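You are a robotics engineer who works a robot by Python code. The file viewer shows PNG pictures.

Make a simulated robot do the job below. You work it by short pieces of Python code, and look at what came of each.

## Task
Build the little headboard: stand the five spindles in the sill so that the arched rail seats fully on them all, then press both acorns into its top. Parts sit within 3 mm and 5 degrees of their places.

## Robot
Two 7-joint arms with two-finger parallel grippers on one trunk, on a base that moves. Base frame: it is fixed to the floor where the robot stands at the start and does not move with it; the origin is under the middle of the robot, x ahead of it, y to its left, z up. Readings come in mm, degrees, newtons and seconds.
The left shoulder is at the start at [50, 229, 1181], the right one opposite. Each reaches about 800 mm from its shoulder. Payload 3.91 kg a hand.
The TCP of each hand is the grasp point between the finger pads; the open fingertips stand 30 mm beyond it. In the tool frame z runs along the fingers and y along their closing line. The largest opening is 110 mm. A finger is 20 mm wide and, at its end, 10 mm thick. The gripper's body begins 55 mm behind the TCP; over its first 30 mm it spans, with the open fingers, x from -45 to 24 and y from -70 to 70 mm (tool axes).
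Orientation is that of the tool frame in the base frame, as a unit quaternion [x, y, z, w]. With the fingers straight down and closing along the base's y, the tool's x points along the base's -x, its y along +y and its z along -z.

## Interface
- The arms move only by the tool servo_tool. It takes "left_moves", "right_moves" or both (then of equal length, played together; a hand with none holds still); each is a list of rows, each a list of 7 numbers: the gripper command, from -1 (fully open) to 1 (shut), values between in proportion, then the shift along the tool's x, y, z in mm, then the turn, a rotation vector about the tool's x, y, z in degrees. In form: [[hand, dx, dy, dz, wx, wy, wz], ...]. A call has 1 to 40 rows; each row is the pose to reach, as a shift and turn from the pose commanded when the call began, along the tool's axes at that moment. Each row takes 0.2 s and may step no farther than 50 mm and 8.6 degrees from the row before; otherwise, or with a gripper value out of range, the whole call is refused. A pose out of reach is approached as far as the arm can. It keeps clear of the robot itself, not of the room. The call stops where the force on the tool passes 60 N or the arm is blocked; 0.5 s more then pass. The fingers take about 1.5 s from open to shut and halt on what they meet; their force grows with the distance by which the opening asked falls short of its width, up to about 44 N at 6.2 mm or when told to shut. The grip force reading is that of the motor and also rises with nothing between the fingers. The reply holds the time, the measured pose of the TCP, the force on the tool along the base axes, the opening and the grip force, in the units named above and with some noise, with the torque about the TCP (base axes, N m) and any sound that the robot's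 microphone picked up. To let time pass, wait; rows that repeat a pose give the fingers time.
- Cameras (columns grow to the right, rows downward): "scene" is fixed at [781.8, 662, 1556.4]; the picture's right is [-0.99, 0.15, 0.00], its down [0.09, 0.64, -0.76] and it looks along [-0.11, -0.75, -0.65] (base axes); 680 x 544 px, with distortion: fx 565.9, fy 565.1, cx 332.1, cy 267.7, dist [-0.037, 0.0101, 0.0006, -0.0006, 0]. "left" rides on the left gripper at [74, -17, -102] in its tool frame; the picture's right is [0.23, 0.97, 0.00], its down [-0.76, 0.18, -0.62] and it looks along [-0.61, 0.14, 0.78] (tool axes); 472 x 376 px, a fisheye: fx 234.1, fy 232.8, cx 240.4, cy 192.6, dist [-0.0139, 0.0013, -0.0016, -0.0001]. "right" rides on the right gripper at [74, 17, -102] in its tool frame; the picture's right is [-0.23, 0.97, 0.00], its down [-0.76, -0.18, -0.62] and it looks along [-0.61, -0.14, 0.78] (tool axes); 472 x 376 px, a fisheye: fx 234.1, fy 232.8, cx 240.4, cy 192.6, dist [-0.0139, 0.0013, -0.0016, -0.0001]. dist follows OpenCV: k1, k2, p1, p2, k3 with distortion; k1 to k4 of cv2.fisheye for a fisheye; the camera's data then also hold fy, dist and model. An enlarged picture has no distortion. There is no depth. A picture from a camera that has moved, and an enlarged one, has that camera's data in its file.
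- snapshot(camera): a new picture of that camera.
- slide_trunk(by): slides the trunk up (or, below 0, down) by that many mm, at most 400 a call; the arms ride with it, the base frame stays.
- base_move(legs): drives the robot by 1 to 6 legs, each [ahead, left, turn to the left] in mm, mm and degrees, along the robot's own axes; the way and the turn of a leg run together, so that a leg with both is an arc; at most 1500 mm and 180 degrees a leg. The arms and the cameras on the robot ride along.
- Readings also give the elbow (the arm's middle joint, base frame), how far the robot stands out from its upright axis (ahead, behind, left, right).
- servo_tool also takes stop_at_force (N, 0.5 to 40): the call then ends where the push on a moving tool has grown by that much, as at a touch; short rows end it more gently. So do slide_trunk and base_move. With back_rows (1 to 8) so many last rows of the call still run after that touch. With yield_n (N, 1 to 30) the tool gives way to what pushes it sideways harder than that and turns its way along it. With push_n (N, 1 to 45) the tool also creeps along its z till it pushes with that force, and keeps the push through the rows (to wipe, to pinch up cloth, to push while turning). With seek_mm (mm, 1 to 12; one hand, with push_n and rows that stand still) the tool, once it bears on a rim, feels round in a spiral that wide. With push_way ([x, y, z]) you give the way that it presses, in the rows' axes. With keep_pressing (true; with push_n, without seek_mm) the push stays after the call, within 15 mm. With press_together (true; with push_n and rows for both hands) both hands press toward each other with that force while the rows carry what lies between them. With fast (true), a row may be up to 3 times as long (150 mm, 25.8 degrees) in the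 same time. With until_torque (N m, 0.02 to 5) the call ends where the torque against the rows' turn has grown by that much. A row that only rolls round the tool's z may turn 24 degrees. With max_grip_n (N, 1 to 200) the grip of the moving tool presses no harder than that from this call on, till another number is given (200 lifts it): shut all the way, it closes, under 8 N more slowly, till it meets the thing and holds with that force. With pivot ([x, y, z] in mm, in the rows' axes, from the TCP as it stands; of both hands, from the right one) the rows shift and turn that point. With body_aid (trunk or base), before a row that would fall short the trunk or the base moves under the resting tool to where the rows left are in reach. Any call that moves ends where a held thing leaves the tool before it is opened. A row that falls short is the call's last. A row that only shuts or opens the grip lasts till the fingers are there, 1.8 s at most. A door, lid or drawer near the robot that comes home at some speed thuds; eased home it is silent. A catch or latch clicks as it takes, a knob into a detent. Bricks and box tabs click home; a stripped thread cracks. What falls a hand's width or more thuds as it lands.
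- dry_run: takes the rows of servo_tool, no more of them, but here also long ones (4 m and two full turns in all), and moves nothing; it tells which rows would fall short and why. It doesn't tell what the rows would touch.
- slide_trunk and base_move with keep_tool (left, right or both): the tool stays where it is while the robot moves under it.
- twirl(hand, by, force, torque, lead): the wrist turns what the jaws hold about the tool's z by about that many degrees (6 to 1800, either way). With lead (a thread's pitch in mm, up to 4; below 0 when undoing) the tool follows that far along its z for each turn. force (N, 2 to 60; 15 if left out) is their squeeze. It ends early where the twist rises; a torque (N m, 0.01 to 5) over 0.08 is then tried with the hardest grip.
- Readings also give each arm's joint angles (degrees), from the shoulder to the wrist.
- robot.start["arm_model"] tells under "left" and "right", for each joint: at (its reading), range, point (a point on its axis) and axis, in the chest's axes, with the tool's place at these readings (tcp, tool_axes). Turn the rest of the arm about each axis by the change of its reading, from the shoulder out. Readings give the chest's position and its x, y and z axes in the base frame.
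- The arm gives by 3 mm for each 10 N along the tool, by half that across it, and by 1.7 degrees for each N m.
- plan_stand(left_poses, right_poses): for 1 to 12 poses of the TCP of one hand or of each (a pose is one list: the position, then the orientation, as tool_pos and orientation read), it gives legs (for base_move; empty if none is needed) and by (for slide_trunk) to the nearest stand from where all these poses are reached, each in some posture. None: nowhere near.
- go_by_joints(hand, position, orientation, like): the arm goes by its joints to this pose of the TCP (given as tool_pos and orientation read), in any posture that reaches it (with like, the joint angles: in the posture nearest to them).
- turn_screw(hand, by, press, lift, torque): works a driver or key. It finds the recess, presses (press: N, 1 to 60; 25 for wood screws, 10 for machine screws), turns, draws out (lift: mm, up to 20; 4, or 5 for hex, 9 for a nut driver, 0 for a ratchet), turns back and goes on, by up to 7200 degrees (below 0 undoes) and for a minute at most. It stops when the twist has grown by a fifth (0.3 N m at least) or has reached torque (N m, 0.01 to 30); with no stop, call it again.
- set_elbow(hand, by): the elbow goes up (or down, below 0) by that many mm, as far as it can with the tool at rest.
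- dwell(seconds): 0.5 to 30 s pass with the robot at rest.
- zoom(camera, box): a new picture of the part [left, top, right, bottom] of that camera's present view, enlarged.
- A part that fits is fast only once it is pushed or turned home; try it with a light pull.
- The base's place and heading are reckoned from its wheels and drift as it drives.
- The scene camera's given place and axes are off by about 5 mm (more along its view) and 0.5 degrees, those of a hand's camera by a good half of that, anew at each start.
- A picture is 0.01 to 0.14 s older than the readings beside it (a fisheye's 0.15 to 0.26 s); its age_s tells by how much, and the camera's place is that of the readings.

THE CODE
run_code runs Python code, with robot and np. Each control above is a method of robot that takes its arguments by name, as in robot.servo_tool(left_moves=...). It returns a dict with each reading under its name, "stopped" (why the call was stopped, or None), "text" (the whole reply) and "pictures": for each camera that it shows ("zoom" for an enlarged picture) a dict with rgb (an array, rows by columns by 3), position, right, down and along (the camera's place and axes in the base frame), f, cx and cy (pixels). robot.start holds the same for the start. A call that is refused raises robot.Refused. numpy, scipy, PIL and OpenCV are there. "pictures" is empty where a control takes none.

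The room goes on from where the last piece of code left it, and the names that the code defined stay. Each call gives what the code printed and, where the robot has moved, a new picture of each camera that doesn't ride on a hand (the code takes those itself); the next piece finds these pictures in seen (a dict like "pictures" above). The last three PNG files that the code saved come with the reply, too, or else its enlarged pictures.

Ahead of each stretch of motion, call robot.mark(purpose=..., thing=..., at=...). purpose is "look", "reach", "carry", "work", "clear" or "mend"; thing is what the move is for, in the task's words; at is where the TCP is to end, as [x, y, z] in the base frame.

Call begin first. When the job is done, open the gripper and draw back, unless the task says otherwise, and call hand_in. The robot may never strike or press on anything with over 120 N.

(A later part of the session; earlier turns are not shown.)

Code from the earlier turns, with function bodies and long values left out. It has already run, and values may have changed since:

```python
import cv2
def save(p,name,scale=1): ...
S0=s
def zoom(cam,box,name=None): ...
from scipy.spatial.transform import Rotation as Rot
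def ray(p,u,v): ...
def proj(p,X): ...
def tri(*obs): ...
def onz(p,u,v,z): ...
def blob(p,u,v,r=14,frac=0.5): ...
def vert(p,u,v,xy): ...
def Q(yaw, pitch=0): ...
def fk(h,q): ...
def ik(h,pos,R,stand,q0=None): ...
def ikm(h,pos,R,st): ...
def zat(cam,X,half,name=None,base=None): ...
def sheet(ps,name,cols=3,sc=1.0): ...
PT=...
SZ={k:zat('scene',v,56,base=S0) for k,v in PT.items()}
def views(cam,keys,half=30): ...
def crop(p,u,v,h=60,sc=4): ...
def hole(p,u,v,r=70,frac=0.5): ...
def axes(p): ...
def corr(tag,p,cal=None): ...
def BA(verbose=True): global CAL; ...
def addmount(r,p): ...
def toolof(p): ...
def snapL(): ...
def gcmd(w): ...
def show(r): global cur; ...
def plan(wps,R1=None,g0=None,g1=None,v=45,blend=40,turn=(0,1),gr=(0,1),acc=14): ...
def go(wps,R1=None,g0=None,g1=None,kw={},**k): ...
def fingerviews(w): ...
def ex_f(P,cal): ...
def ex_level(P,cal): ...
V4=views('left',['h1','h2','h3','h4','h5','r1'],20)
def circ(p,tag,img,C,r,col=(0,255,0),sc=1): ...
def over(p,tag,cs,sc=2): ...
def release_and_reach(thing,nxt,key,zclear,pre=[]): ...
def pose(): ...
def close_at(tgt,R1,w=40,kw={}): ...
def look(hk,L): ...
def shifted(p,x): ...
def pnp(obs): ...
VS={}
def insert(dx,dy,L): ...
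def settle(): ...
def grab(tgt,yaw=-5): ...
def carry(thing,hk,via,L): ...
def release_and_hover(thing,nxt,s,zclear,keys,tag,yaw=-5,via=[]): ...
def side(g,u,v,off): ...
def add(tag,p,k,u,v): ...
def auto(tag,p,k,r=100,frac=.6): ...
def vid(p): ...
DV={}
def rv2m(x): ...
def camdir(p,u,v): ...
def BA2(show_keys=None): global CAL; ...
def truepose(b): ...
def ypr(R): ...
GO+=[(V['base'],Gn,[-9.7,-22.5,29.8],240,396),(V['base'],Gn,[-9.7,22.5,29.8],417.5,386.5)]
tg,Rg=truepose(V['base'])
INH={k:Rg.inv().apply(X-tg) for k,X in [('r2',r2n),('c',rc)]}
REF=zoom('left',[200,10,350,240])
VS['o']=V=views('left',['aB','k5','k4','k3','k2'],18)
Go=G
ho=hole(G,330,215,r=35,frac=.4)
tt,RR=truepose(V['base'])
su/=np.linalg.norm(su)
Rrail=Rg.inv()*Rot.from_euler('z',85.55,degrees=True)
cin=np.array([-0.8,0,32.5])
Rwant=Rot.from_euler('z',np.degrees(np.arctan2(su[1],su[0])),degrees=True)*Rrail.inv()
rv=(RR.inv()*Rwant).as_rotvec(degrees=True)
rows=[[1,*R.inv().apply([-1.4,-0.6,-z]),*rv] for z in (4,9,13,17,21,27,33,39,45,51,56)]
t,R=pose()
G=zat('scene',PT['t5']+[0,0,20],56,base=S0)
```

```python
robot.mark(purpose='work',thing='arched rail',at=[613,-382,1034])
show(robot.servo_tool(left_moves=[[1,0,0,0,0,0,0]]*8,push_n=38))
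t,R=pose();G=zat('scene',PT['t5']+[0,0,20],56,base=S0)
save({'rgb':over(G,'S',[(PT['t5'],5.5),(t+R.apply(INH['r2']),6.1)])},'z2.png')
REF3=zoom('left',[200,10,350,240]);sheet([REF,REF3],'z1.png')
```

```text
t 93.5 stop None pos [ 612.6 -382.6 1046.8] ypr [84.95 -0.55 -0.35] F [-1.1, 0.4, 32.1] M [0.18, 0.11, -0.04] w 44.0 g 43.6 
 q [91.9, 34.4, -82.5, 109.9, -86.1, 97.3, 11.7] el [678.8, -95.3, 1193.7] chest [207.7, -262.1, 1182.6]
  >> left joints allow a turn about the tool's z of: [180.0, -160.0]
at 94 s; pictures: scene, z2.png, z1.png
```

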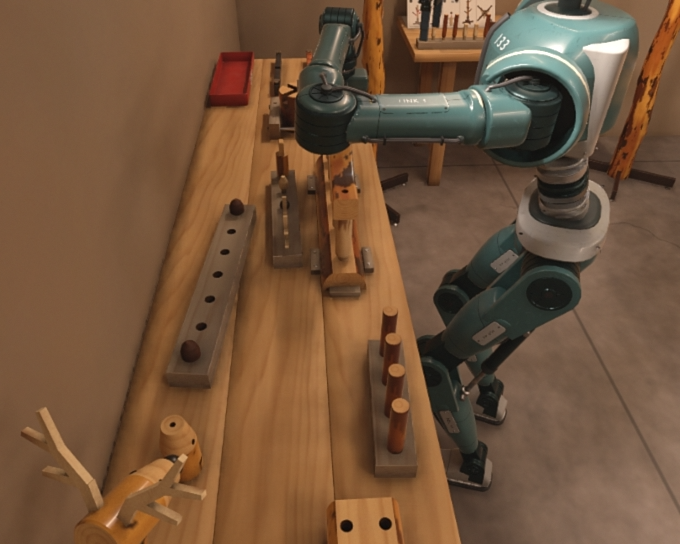

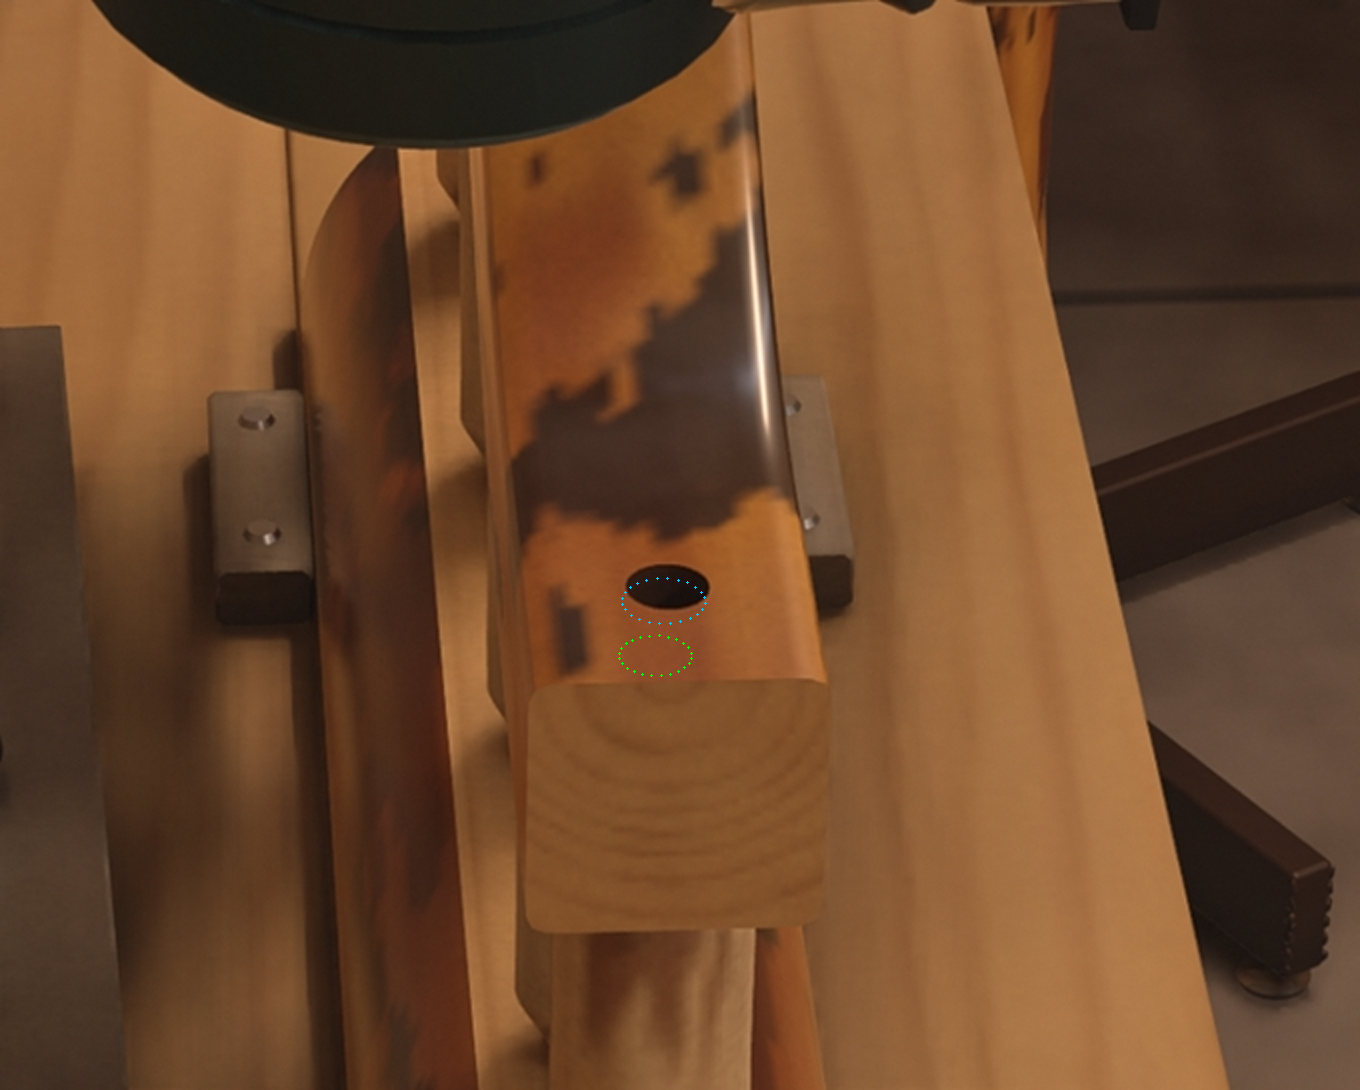

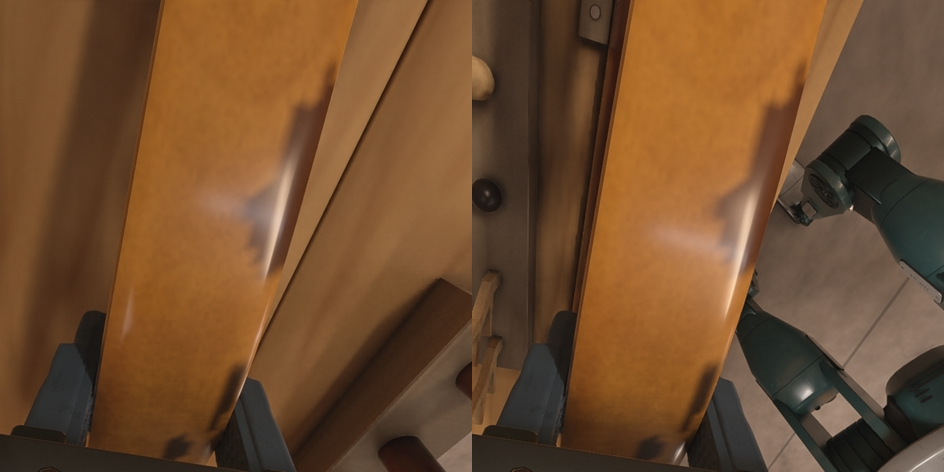

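```python
def vcorr(p):
    return shifted(p,DV.get(vid(p),np.zeros(6)))
def enh(p,C,r,ds,sc=3,h=100,top=60):
    q=vcorr(p);u,v=proj(q,C);u=int(u);v=int(v)
    a=cv2.GaussianBlur(np.pad(p['rgb'],((h,h),(h,h),(0,0))).astype(np.float32),(0,0),1.2)[v:v+2*h,u:u+2*h]
    a=np.clip((a-8)/top*255,0,255).astype(np.uint8);a=cv2.resize(a,None,fx=sc,fy=sc,interpolation=cv2.INTER_CUBIC)
    for d,col in zip(ds,[(0,255,0),(0,200,255),(255,0,255),(255,255,0)]):
        for an in np.linspace(0,2*np.pi,24,endpoint=False):
            x,y=proj(q,C+[r*np.cos(an),r*np.sin(an),-d]);cv2.circle(a,(int((x-u+h+.5)*sc),int((y-v+h+.5)*sc)),1,col,-1)
    return a
sheet([enh(V4['h2'],PT['h2'],9.8,[0,30,36]),enh(VS['a']['h1'],PT['h1'],9.8,[0,30,36]),enh(VS['g']['r1'],PT['r1'],6.1,[0,15,22],5,60),enh(SZ['r2']|{'position':SZ['r2']['position']},PT['r2'],6.1,[],5,60)],'z1.png',2)
```

```text
at 94 s; pictures: z1.png
```

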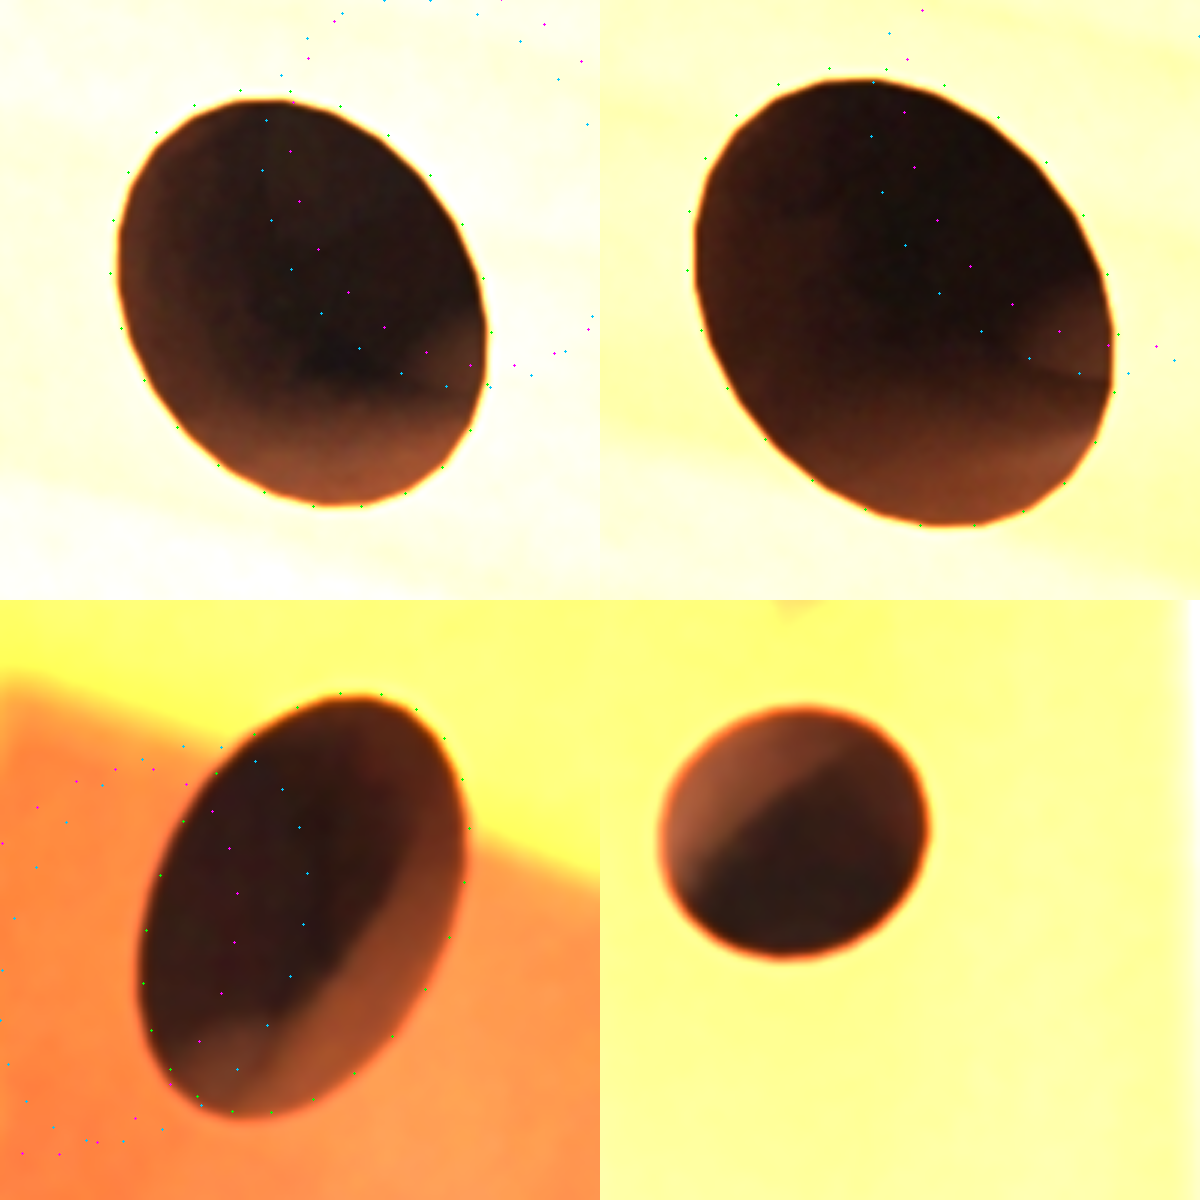

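```python
show(robot.servo_tool(left_moves=[[1,0,0,z,0,0,0] for z in (2.5,5,7,8.5,8.5,8.5,8.5)]))
t,R=pose();G=zat('scene',PT['t5']+[0,0,20],56,base=S0)
save({'rgb':over(G,'S',[(PT['t5'],5.5),(t+R.apply(INH['r2']),6.1)])},'z2.png')
print(hole(G,333,293,r=35,frac=.4))
REF3=zoom('left',[200,10,350,240]);sheet([REF,REF3],'z1.png')
rp=robot.snapshot(camera='right')['pictures']['right'];save(rp,'r.png',2)
```

```text
t 95.0 stop None pos [ 614.3 -383.9 1038.7] ypr [85.06 -0.51 -0.39] F [-0.7, 0.3, 33.5] M [-0.02, 0.17, 0.0] w 44.0 g 43.9 
 q [91.0, 34.4, -83.0, 110.0, -87.1, 96.5, 11.8] el [681.7, -93.1, 1189.7] chest [207.7, -262.1, 1182.6]
  >> left joints allow a turn about the tool's z of: [180.0, -160.0]
(333.73187255859375, 292.403865814209, array([21. , 39.8]), 0.03)
at 95 s; pictures: scene, z2.png, z1.png, r.png
```

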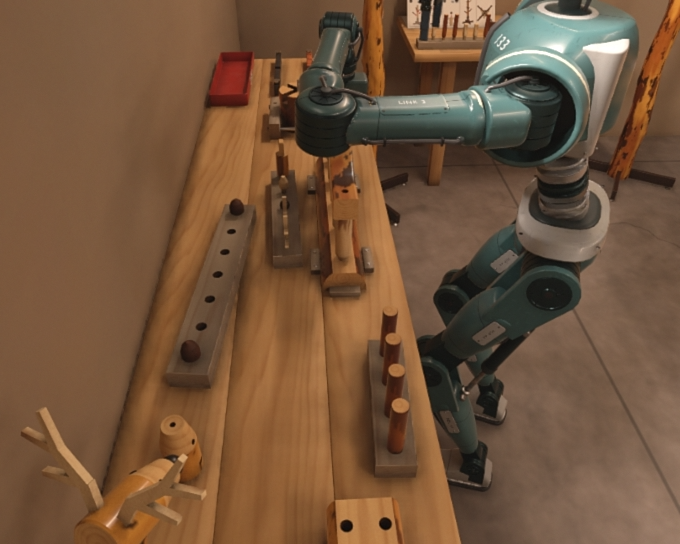

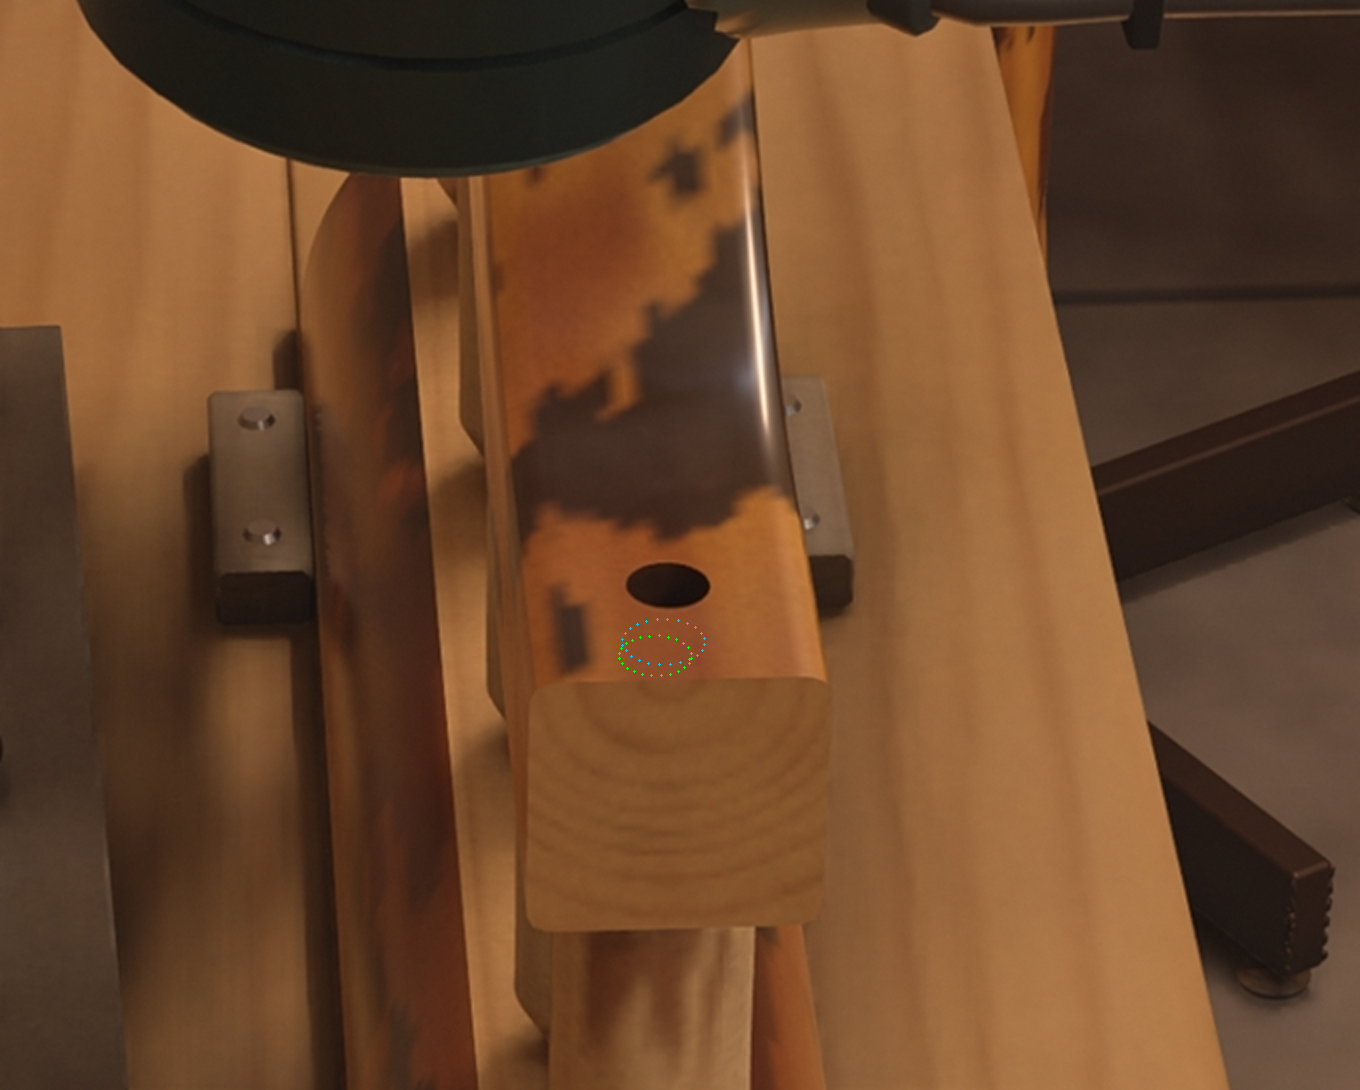

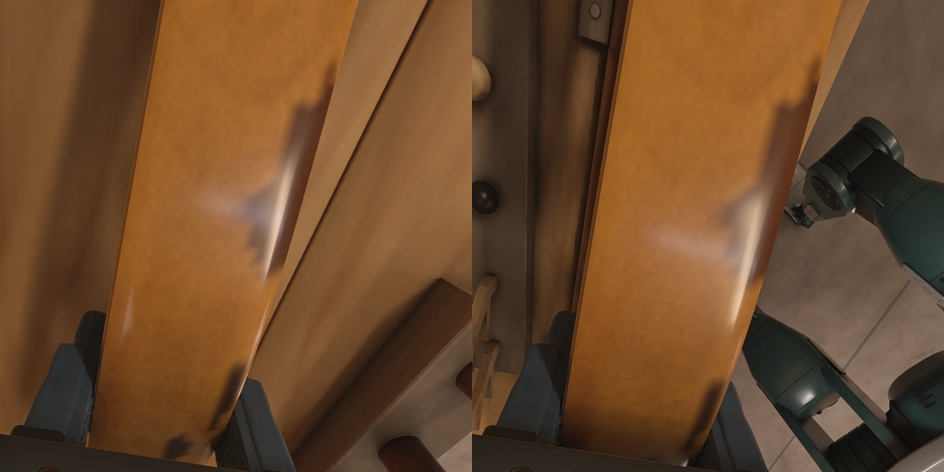

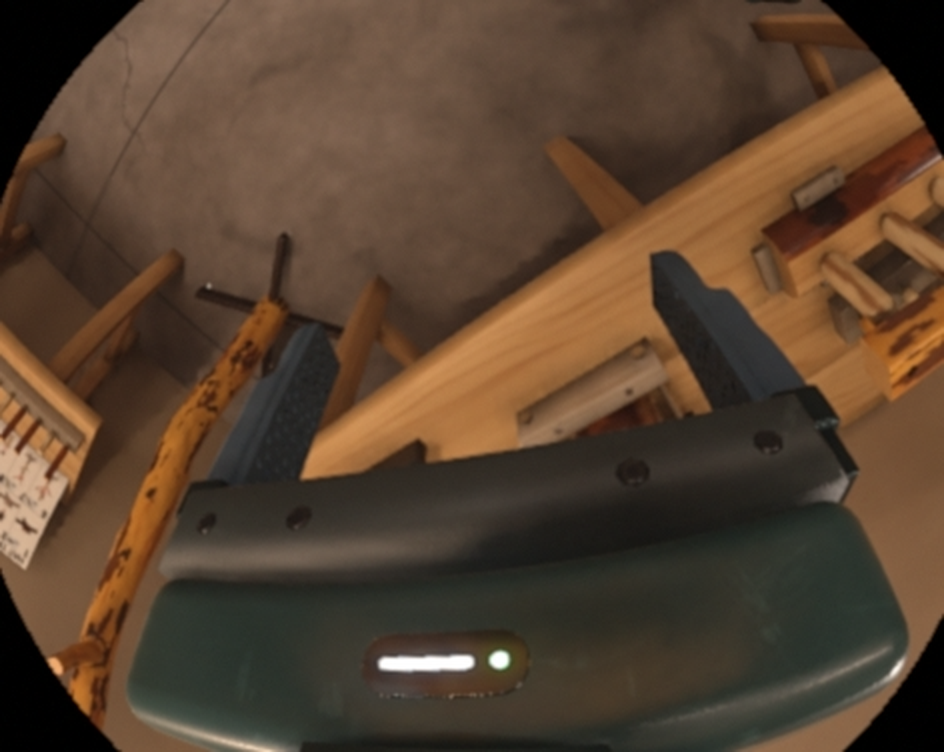

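```python
ra=zoom('right',[405,115,472,205],None);rb=zoom('right',[425,135,465,175]);rc_=zoom('right',[440,100,472,150])
sheet([ra,rb,rc_],'z1.png',2,1.5)
print(proj(rp,PT['t1']),proj(rp,PT['t2']))
```

```text
[457.03725015 169.92499334] [498.01280385 151.88394949]
at 95 s; pictures: z1.png
```

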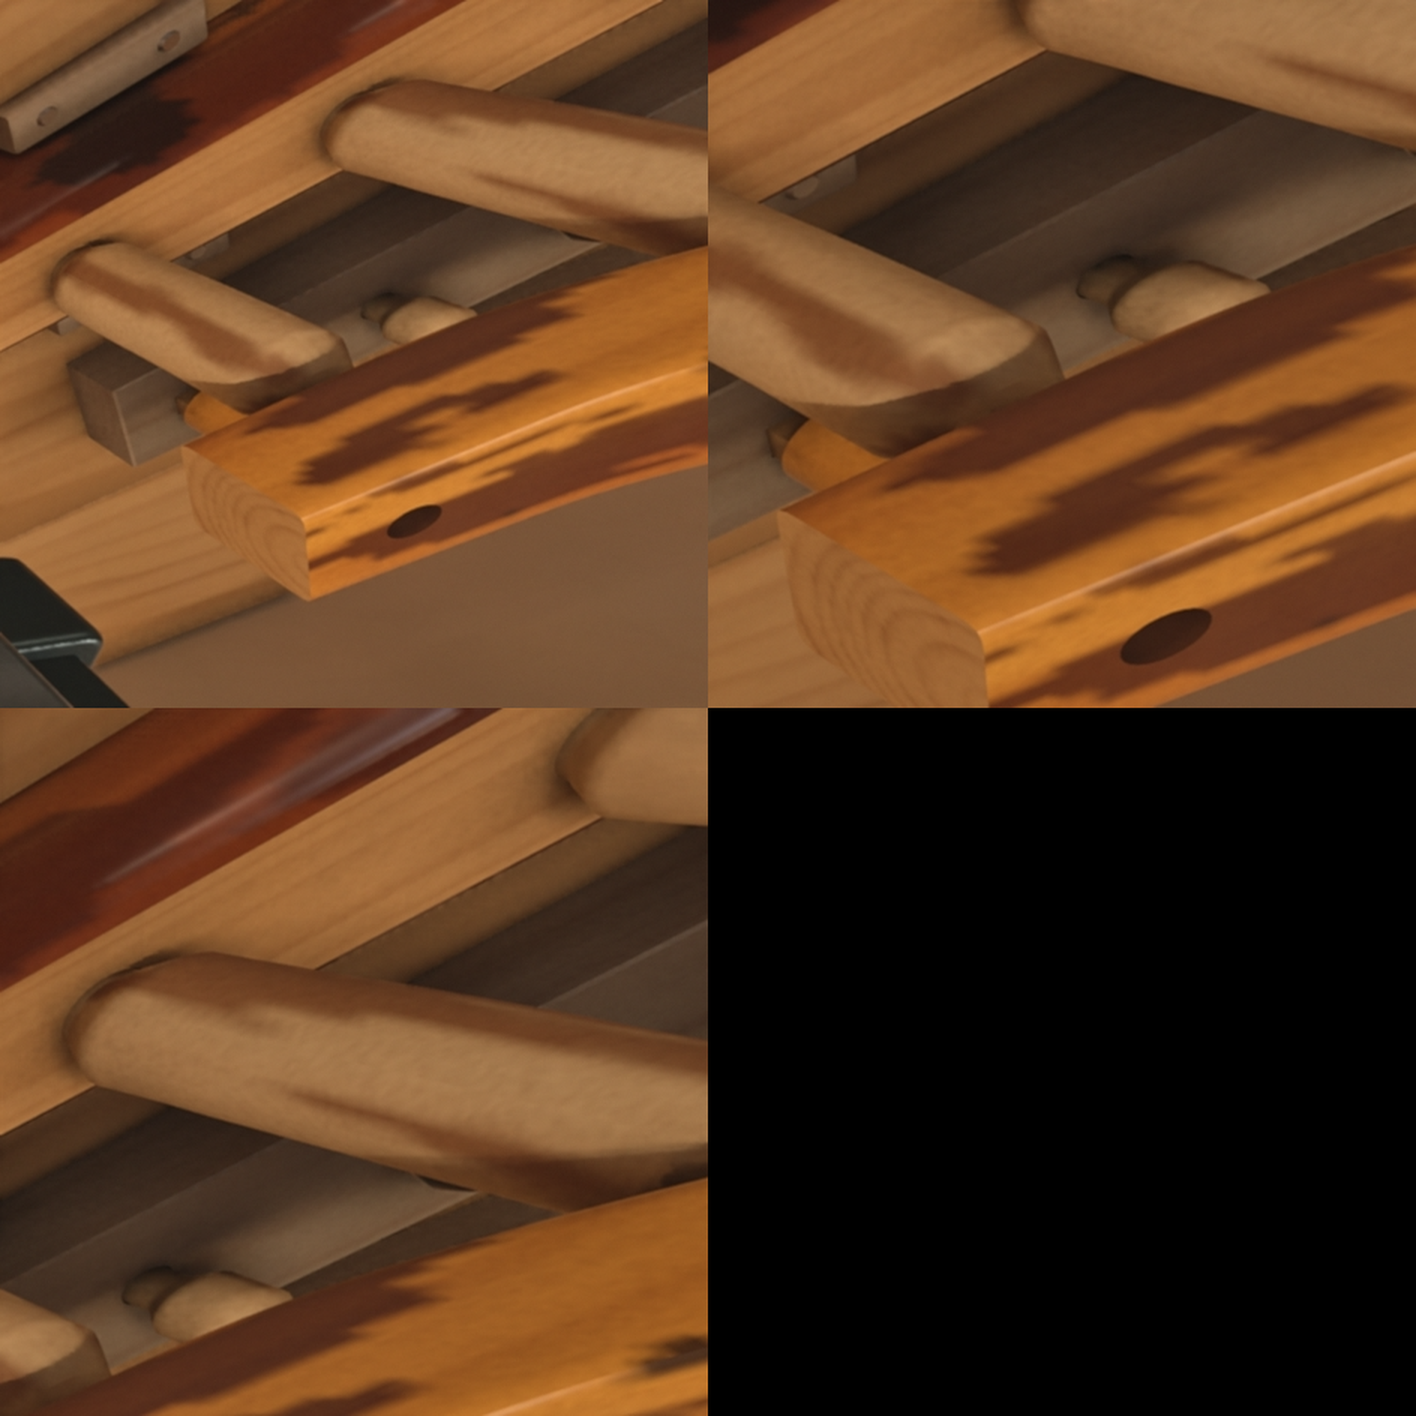

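```python
robot.mark(purpose='work',thing='arched rail',at=[614,-383,1015])
show(robot.servo_tool(left_moves=[[1,0,0,z,0,0,0] for z in (4,9,14,19,23,26,28,30,30,30,30)]))
t,R=pose();G=zat('scene',PT['t5']+[0,0,20],56,base=S0)
save(G,'z2.png')
print(hole(G,333,293,r=35,frac=.4))
rb2=zoom('right',[425,135,465,175]);sheet([rb,rb2],'z1.png')
save(snapL(),'l.png',2)
```

```text
t 96.9 stop stopped in row 7 (left hand): the force on the tool passed its limit at 62 N (the readings are from after the stop); the commanded pose is now the measured one pos [ 615.7 -385.6 1026.7] ypr [85.22 -0.47 -0.4 ] F [1.0, -0.4, 1.1] M [-0.03, 0.05, -0.04] w 44.0 g 43.5 
 q [89.9, 34.4, -83.5, 110.0, -88.3, 95.9, 11.5] el [682.9, -90.9, 1183.6] chest [209.0, -263.6, 1181.4]
  >> left joints allow a turn about the tool's z of: [180.0, -160.0]
  >> stops so far: 1, the hardest at 62 N
  >> stopped in row 7 (left hand): the force on the tool passed its limit at 62 N (the readings are from after the stop); the commanded pose is now the measured one
(325.9438648223877, 290.81127166748047, array([21. , 39.8]), 0.01)
at 97 s; hardest force stop 62 N; pictures: scene, z2.png, z1.png, l.png
```

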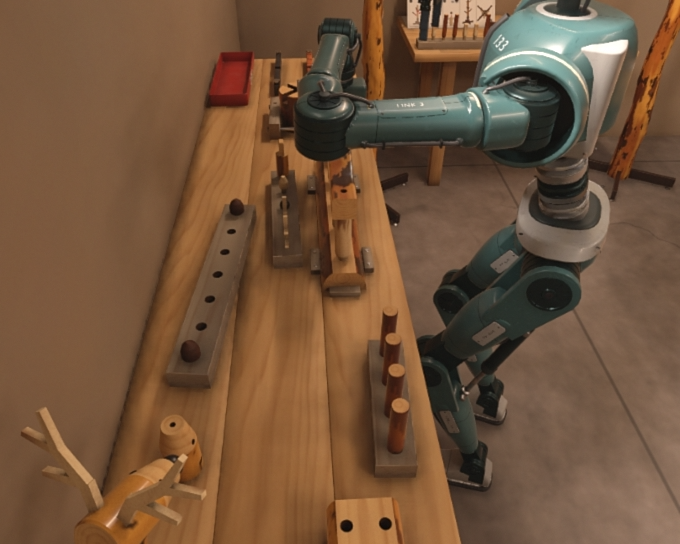

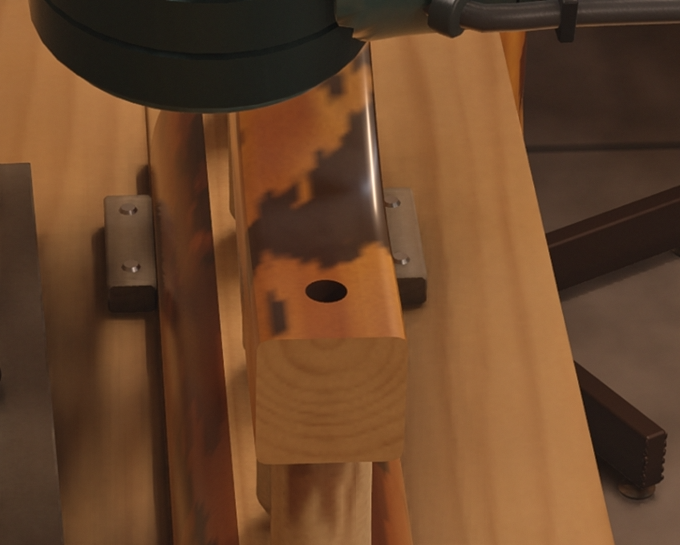

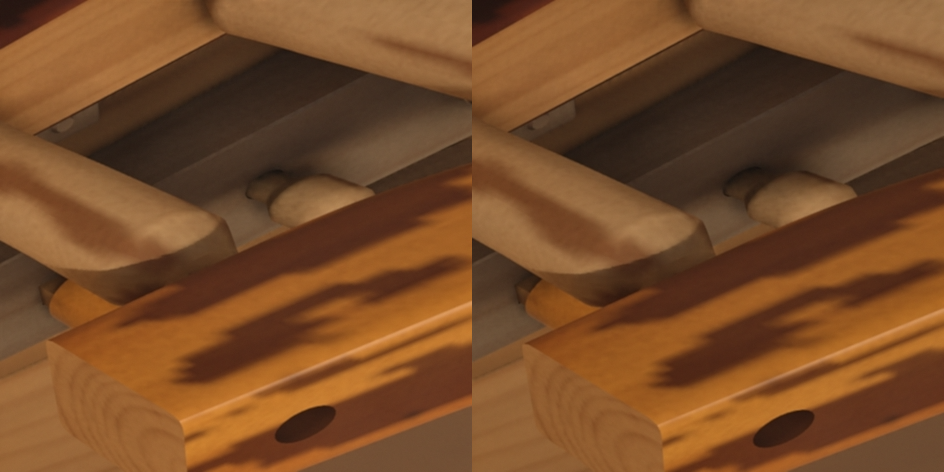

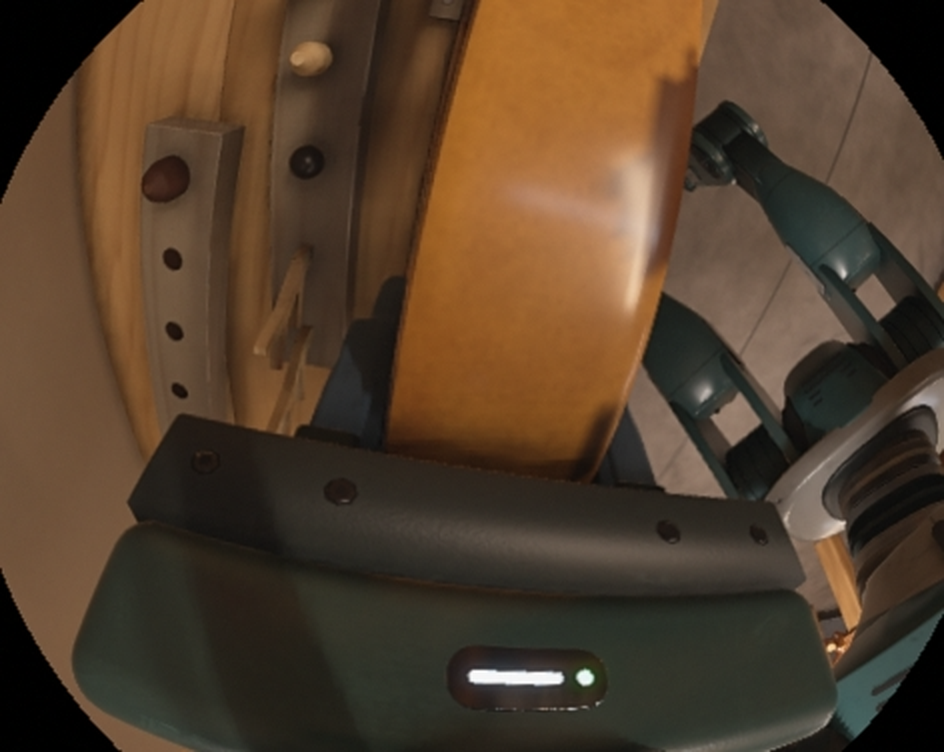

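```python
def onplane(g,u,v,P0,n):
    o,d=ray(g,u,v);return (o+d*((np.array(P0)-o)@n)/(d@n)).round(1)
g=corr('S',SZ['r2']);e=onz(g,335,370.5,843.2);ru=PT['r2']-PT['r1'];ru/=np.linalg.norm(ru)
print('end top',e,'s',(e-PT['r2'])@ru,'bottom',onplane(g,342,466,e,ru))
g=corr('S',G);P=onplane(g,325.9,290.8,PT['h3']+su*208,su);print('r2 now',P)
e=onz(g,331,339,P[2]);print(e,(e-P)@su,onplane(g,330,463.5,e,su))
sn=np.array([su[1],-su[0],0])
ra=zoom('right',[405,115,472,205],'z1.png')
print('r1 now (right cam, uncorrected)',onplane(rb2,311,428.5,PT['h3']+sn*1,sn))
RZ=zoom('right',[375,80,440,155],'z2.png')
```

```text
end top [781.  287.8 843.2] s 24.47630508562018 bottom [781.6 287.7 799.5]
r2 now [ 634.6 -173.7 1014.9]
[ 637.2 -148.2 1014.9] 25.629824223892562 [ 636.8 -148.2  971. ]
r1 now (right cam, uncorrected) [ 596.4 -593.4 1015. ]
at 97 s; pictures: z1.png, z2.png
```

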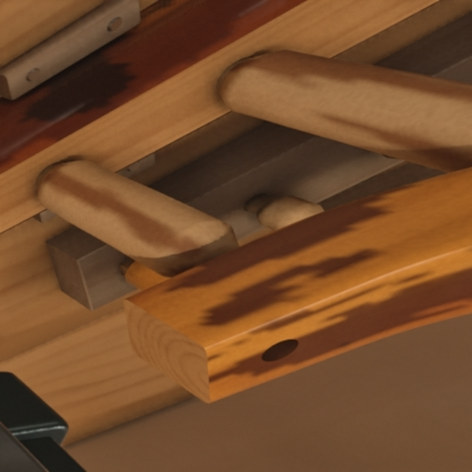

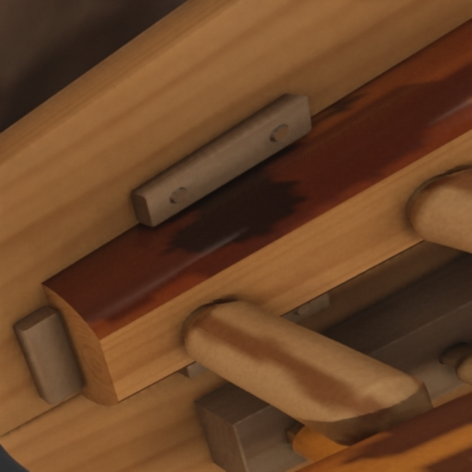

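```python
def prof(g,pts,C):
    out=[]
    for u,v in pts:
        o,d=ray(g,u,v);tt_=((C[:2]-o[:2])@d[:2])/(d[:2]@d[:2]);P=o+tt_*d;out.append((round(float(np.linalg.norm(P[:2]-C[:2])),1),round(float(P[2]-836.5),1)))
    return out
GA=zat('scene',PT['aA']-[0,0,15],56,base=S0);GB=zat('scene',PT['aB']-[0,0,15],56,base=S0)
V=views('left',['aB'],20)
PR=[(11,0),(16.3,8),(16.3,16),(13.5,28),(3.2,37.6)]
def acs(k): return [(np.r_[PT[k][:2],836.5+z],r) for r,z in PR]
def br(p):
    q=dict(p);q['rgb']=np.clip(p['rgb'].astype(float)*2.3,0,255).astype(np.uint8);return q
sheet([over(br(GA),'S',acs('aA'),4)[750:1450,1000:1700],over(br(GB),'S',acs('aB'),4)[750:1450,1000:1700],over(br(VS['k']['aA']),'L',acs('aA'),2)[50:750,50:750],over(br(VS['g']['aB']),'L',acs('aB'),2)[150:850,240:940]],'z1.png',2)
```

```text
at 97 s; pictures: z1.png
```

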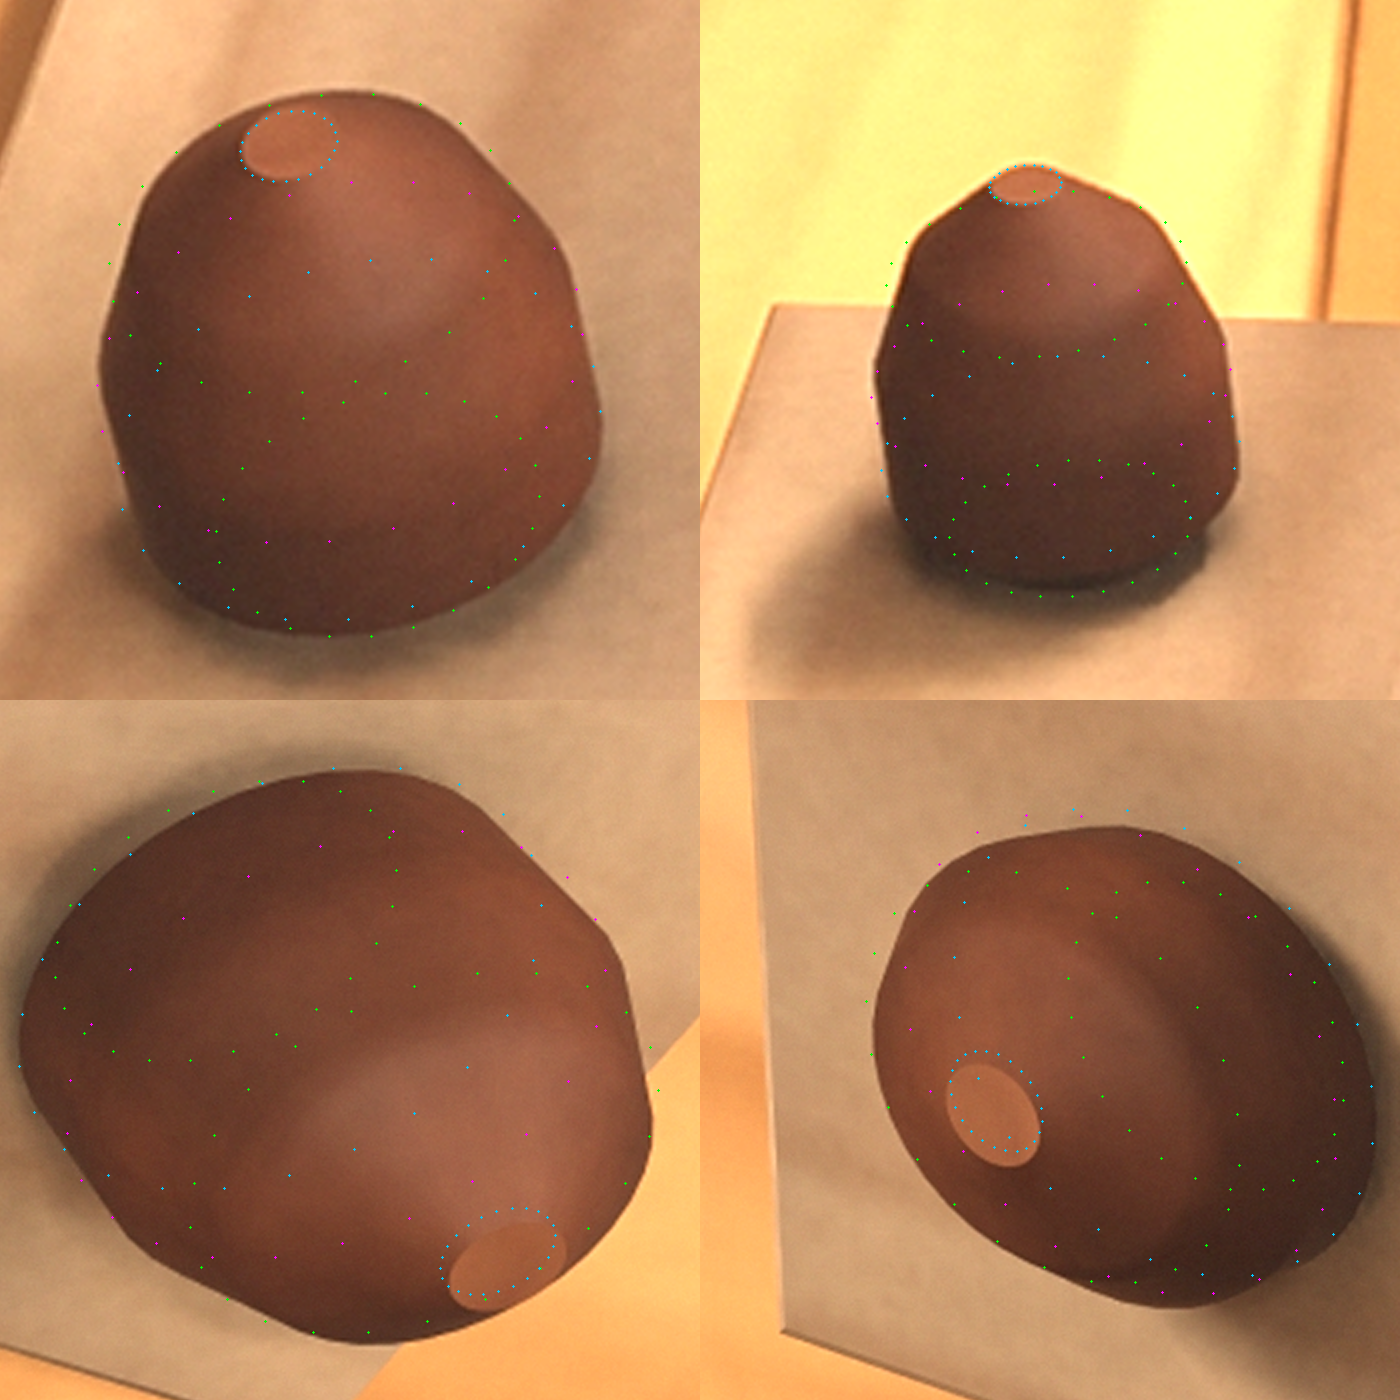

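```python
t,R=pose()
robot.mark(purpose='clear',thing='arched rail',at=[614,-384,1120])
d=[float(x) for x in R.inv().apply([-2,1.5,0])]
show(robot.servo_tool(left_moves=[[1,*d,0,0,0],[gcmd(62),*d,0,0,0]]))
G=zat('scene',PT['t5']+[0,0,20],56,base=S0);h=hole(G,330,292,r=35,frac=.4);P=onz(corr('S',G),h[0],h[1],1014.5);print(P,(P-PT['h3'])@su,(P-PT['h3'])@sn)
t,R=pose();a=PT['aB']
robot.mark(purpose='reach',thing='acorn',at=[float(a[0]),float(a[1]),873.])
rows=plan([[t[0],t[1],1140],[700,-387,1140],[a[0],a[1],1020],[a[0],a[1],928]],Q(85),gcmd(62),gcmd(52),blend=[25,40,50],acc=11,gr=(0.5,0.9))
print(len(rows),robot.dry_run(left_moves=rows)['text'])
show(robot.servo_tool(left_moves=rows));settle()
VS['p']=V=views('left',['aB','k5'],20)
sheet([over(br(V['aB']),'L',acs('aB'),1),over(V['k5'],'L',[(PT['k5'],10)],1)],'z1.png');save(V['base'],'l.png',2)
```

```text
t 97.7 stop None pos [ 613.6 -383.6 1024.6] ypr [85.13 -0.69 -0.36] F [0.4, -0.5, 0.2] M [0.01, 0.04, -0.03] w 62.1 g 0.0 
 q [89.8, 34.5, -83.7, 110.8, -88.7, 95.6, 12.2] el [682.9, -90.9, 1183.6] chest [210.5, -263.8, 1182.8]
  >> left joints allow a turn about the tool's z of: [180.0, -160.0]
  >> stops so far: 1, the hardest at 62 N
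[ 633.1 -171.7 1014.5] 209.83550060498732 0.4563933008614354
14 every row is in reach
t 101.2 stop None pos [ 836.1 -391.3  928. ] ypr [85.15  0.02 -0.17] F [-0.3, 0.5, -0.4] M [-0.01, -0.01, -0.01] w 53.6 g 0.1 
 q [84.5, 25.4, -92.6, 55.4, -91.3, 82.9, -33.7] el [677.6, -142.3, 1155.0] chest [209.7, -263.4, 1183.5]
  >> left joints allow a turn about the tool's z of: [130.0, -200.0]
  >> stops so far: 1, the hardest at 62 N
t 101.7 stop None pos [ 836.  -391.5  928.3] ypr [85.15  0.03 -0.2 ] F [-0.2, -0.2, -0.3] M [-0.01, 0.03, 0.02] w 53.6 g 0.0 
 q [84.5, 25.4, -92.6, 55.5, -91.2, 82.9, -33.7] el [677.6, -142.3, 1155.0] chest [209.7, -263.4, 1183.4]
  >> stops so far: 1, the hardest at 62 N
at 102 s; pictures: scene, z1.png, l.png
```

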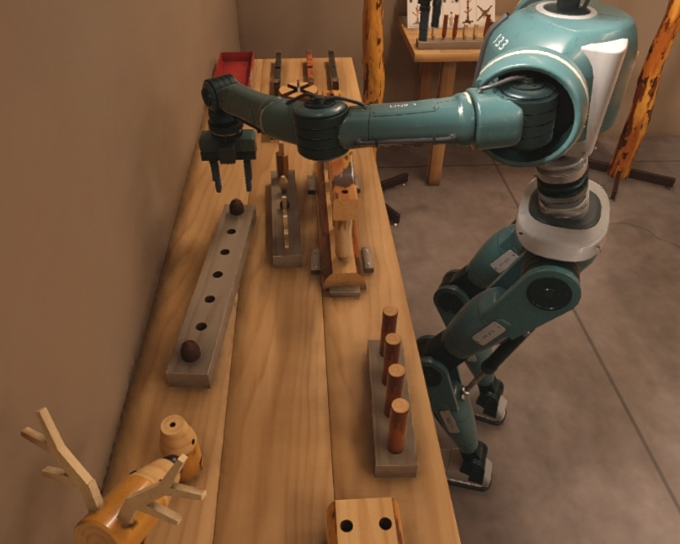

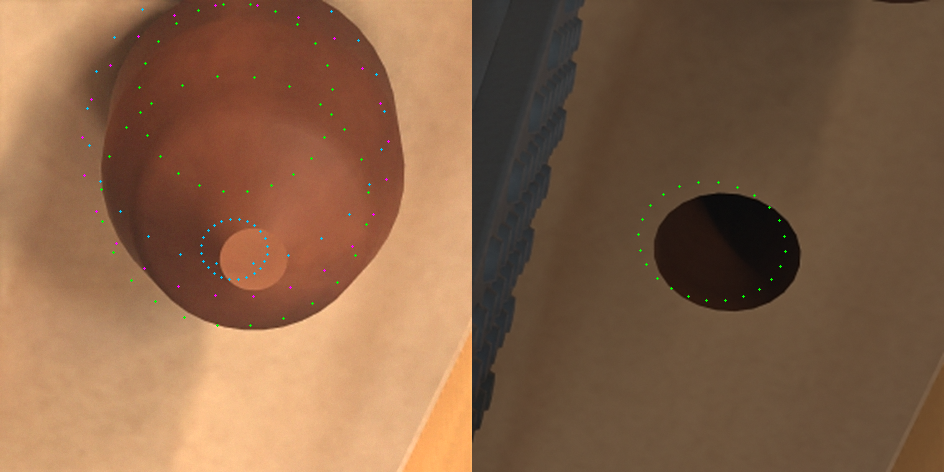

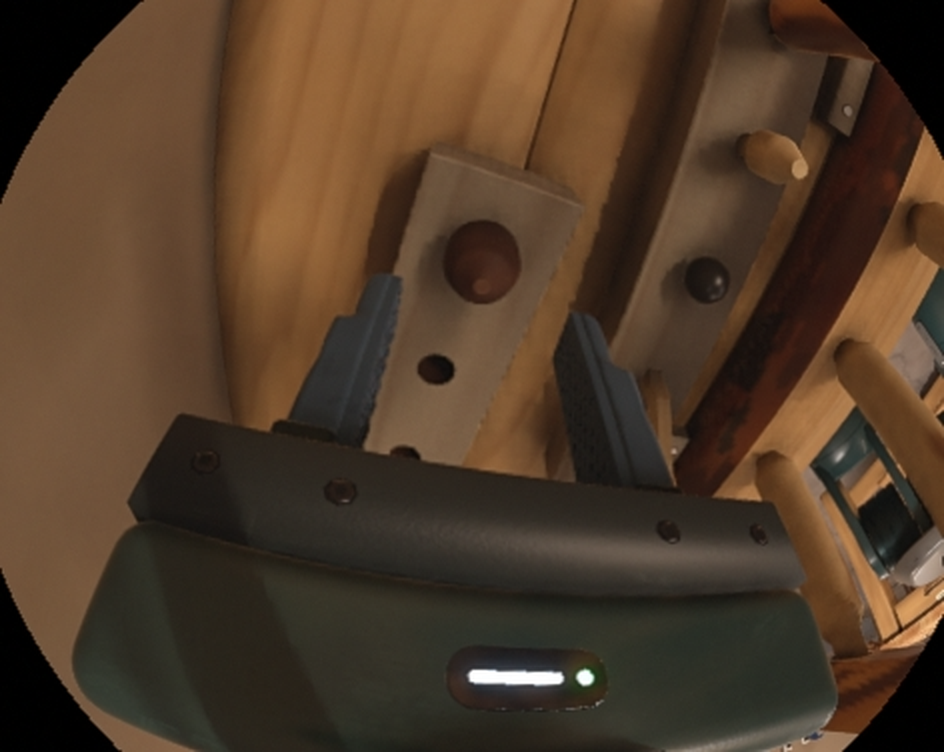

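```python
a=onz(corr('L',V['aB']),253.3,259,874.1);print(a,toolof(V['base'])[0],pose()[0])
tgt=np.r_[a[:2]+(pose()[0]-toolof(V['base'])[0])[:2],873.3]
rows=plan([[tgt[0],tgt[1],905],tgt],Q(85),gcmd(52),gcmd(44),v=20,acc=8,blend=10,gr=(0.5,1))
rows.append([1]+rows[-1][1:])
show(robot.servo_tool(left_moves=rows));TA=pose();print(TA[0]-tgt)
b=snapL();save(b,'l.png',2)
AH=zoom('left',[200,120,290,210])
sheet([AH,zoom('left',[400,290,450,345]),zoom('left',[430,230,472,330])],'z1.png',2,1.5)
```

```text
[ 835.4 -391.4  874.1] [ 836.01135739 -391.45454302  928.29566346] [ 836.4056787  -391.37727151  928.24783173]
t 103.8 stop None pos [ 836.6 -391.9  872.9] ypr [84.91  0.05  0.15] F [-0.5, 0.1, -0.4] M [-0.01, -0.01, 0.02] w 30.2 g 44.1 
 q [79.3, 23.1, -93.6, 50.8, -92.8, 77.8, -36.0] el [671.8, -149.7, 1126.0] chest [209.7, -263.5, 1183.4]
  >> left joints allow a turn about the tool's z of: [130.0, -200.0]
  >> stops so far: 1, the hardest at 62 N
[ 1.10623205  0.03616891 -0.22069392]
at 104 s; pictures: scene, l.png, z1.png
```

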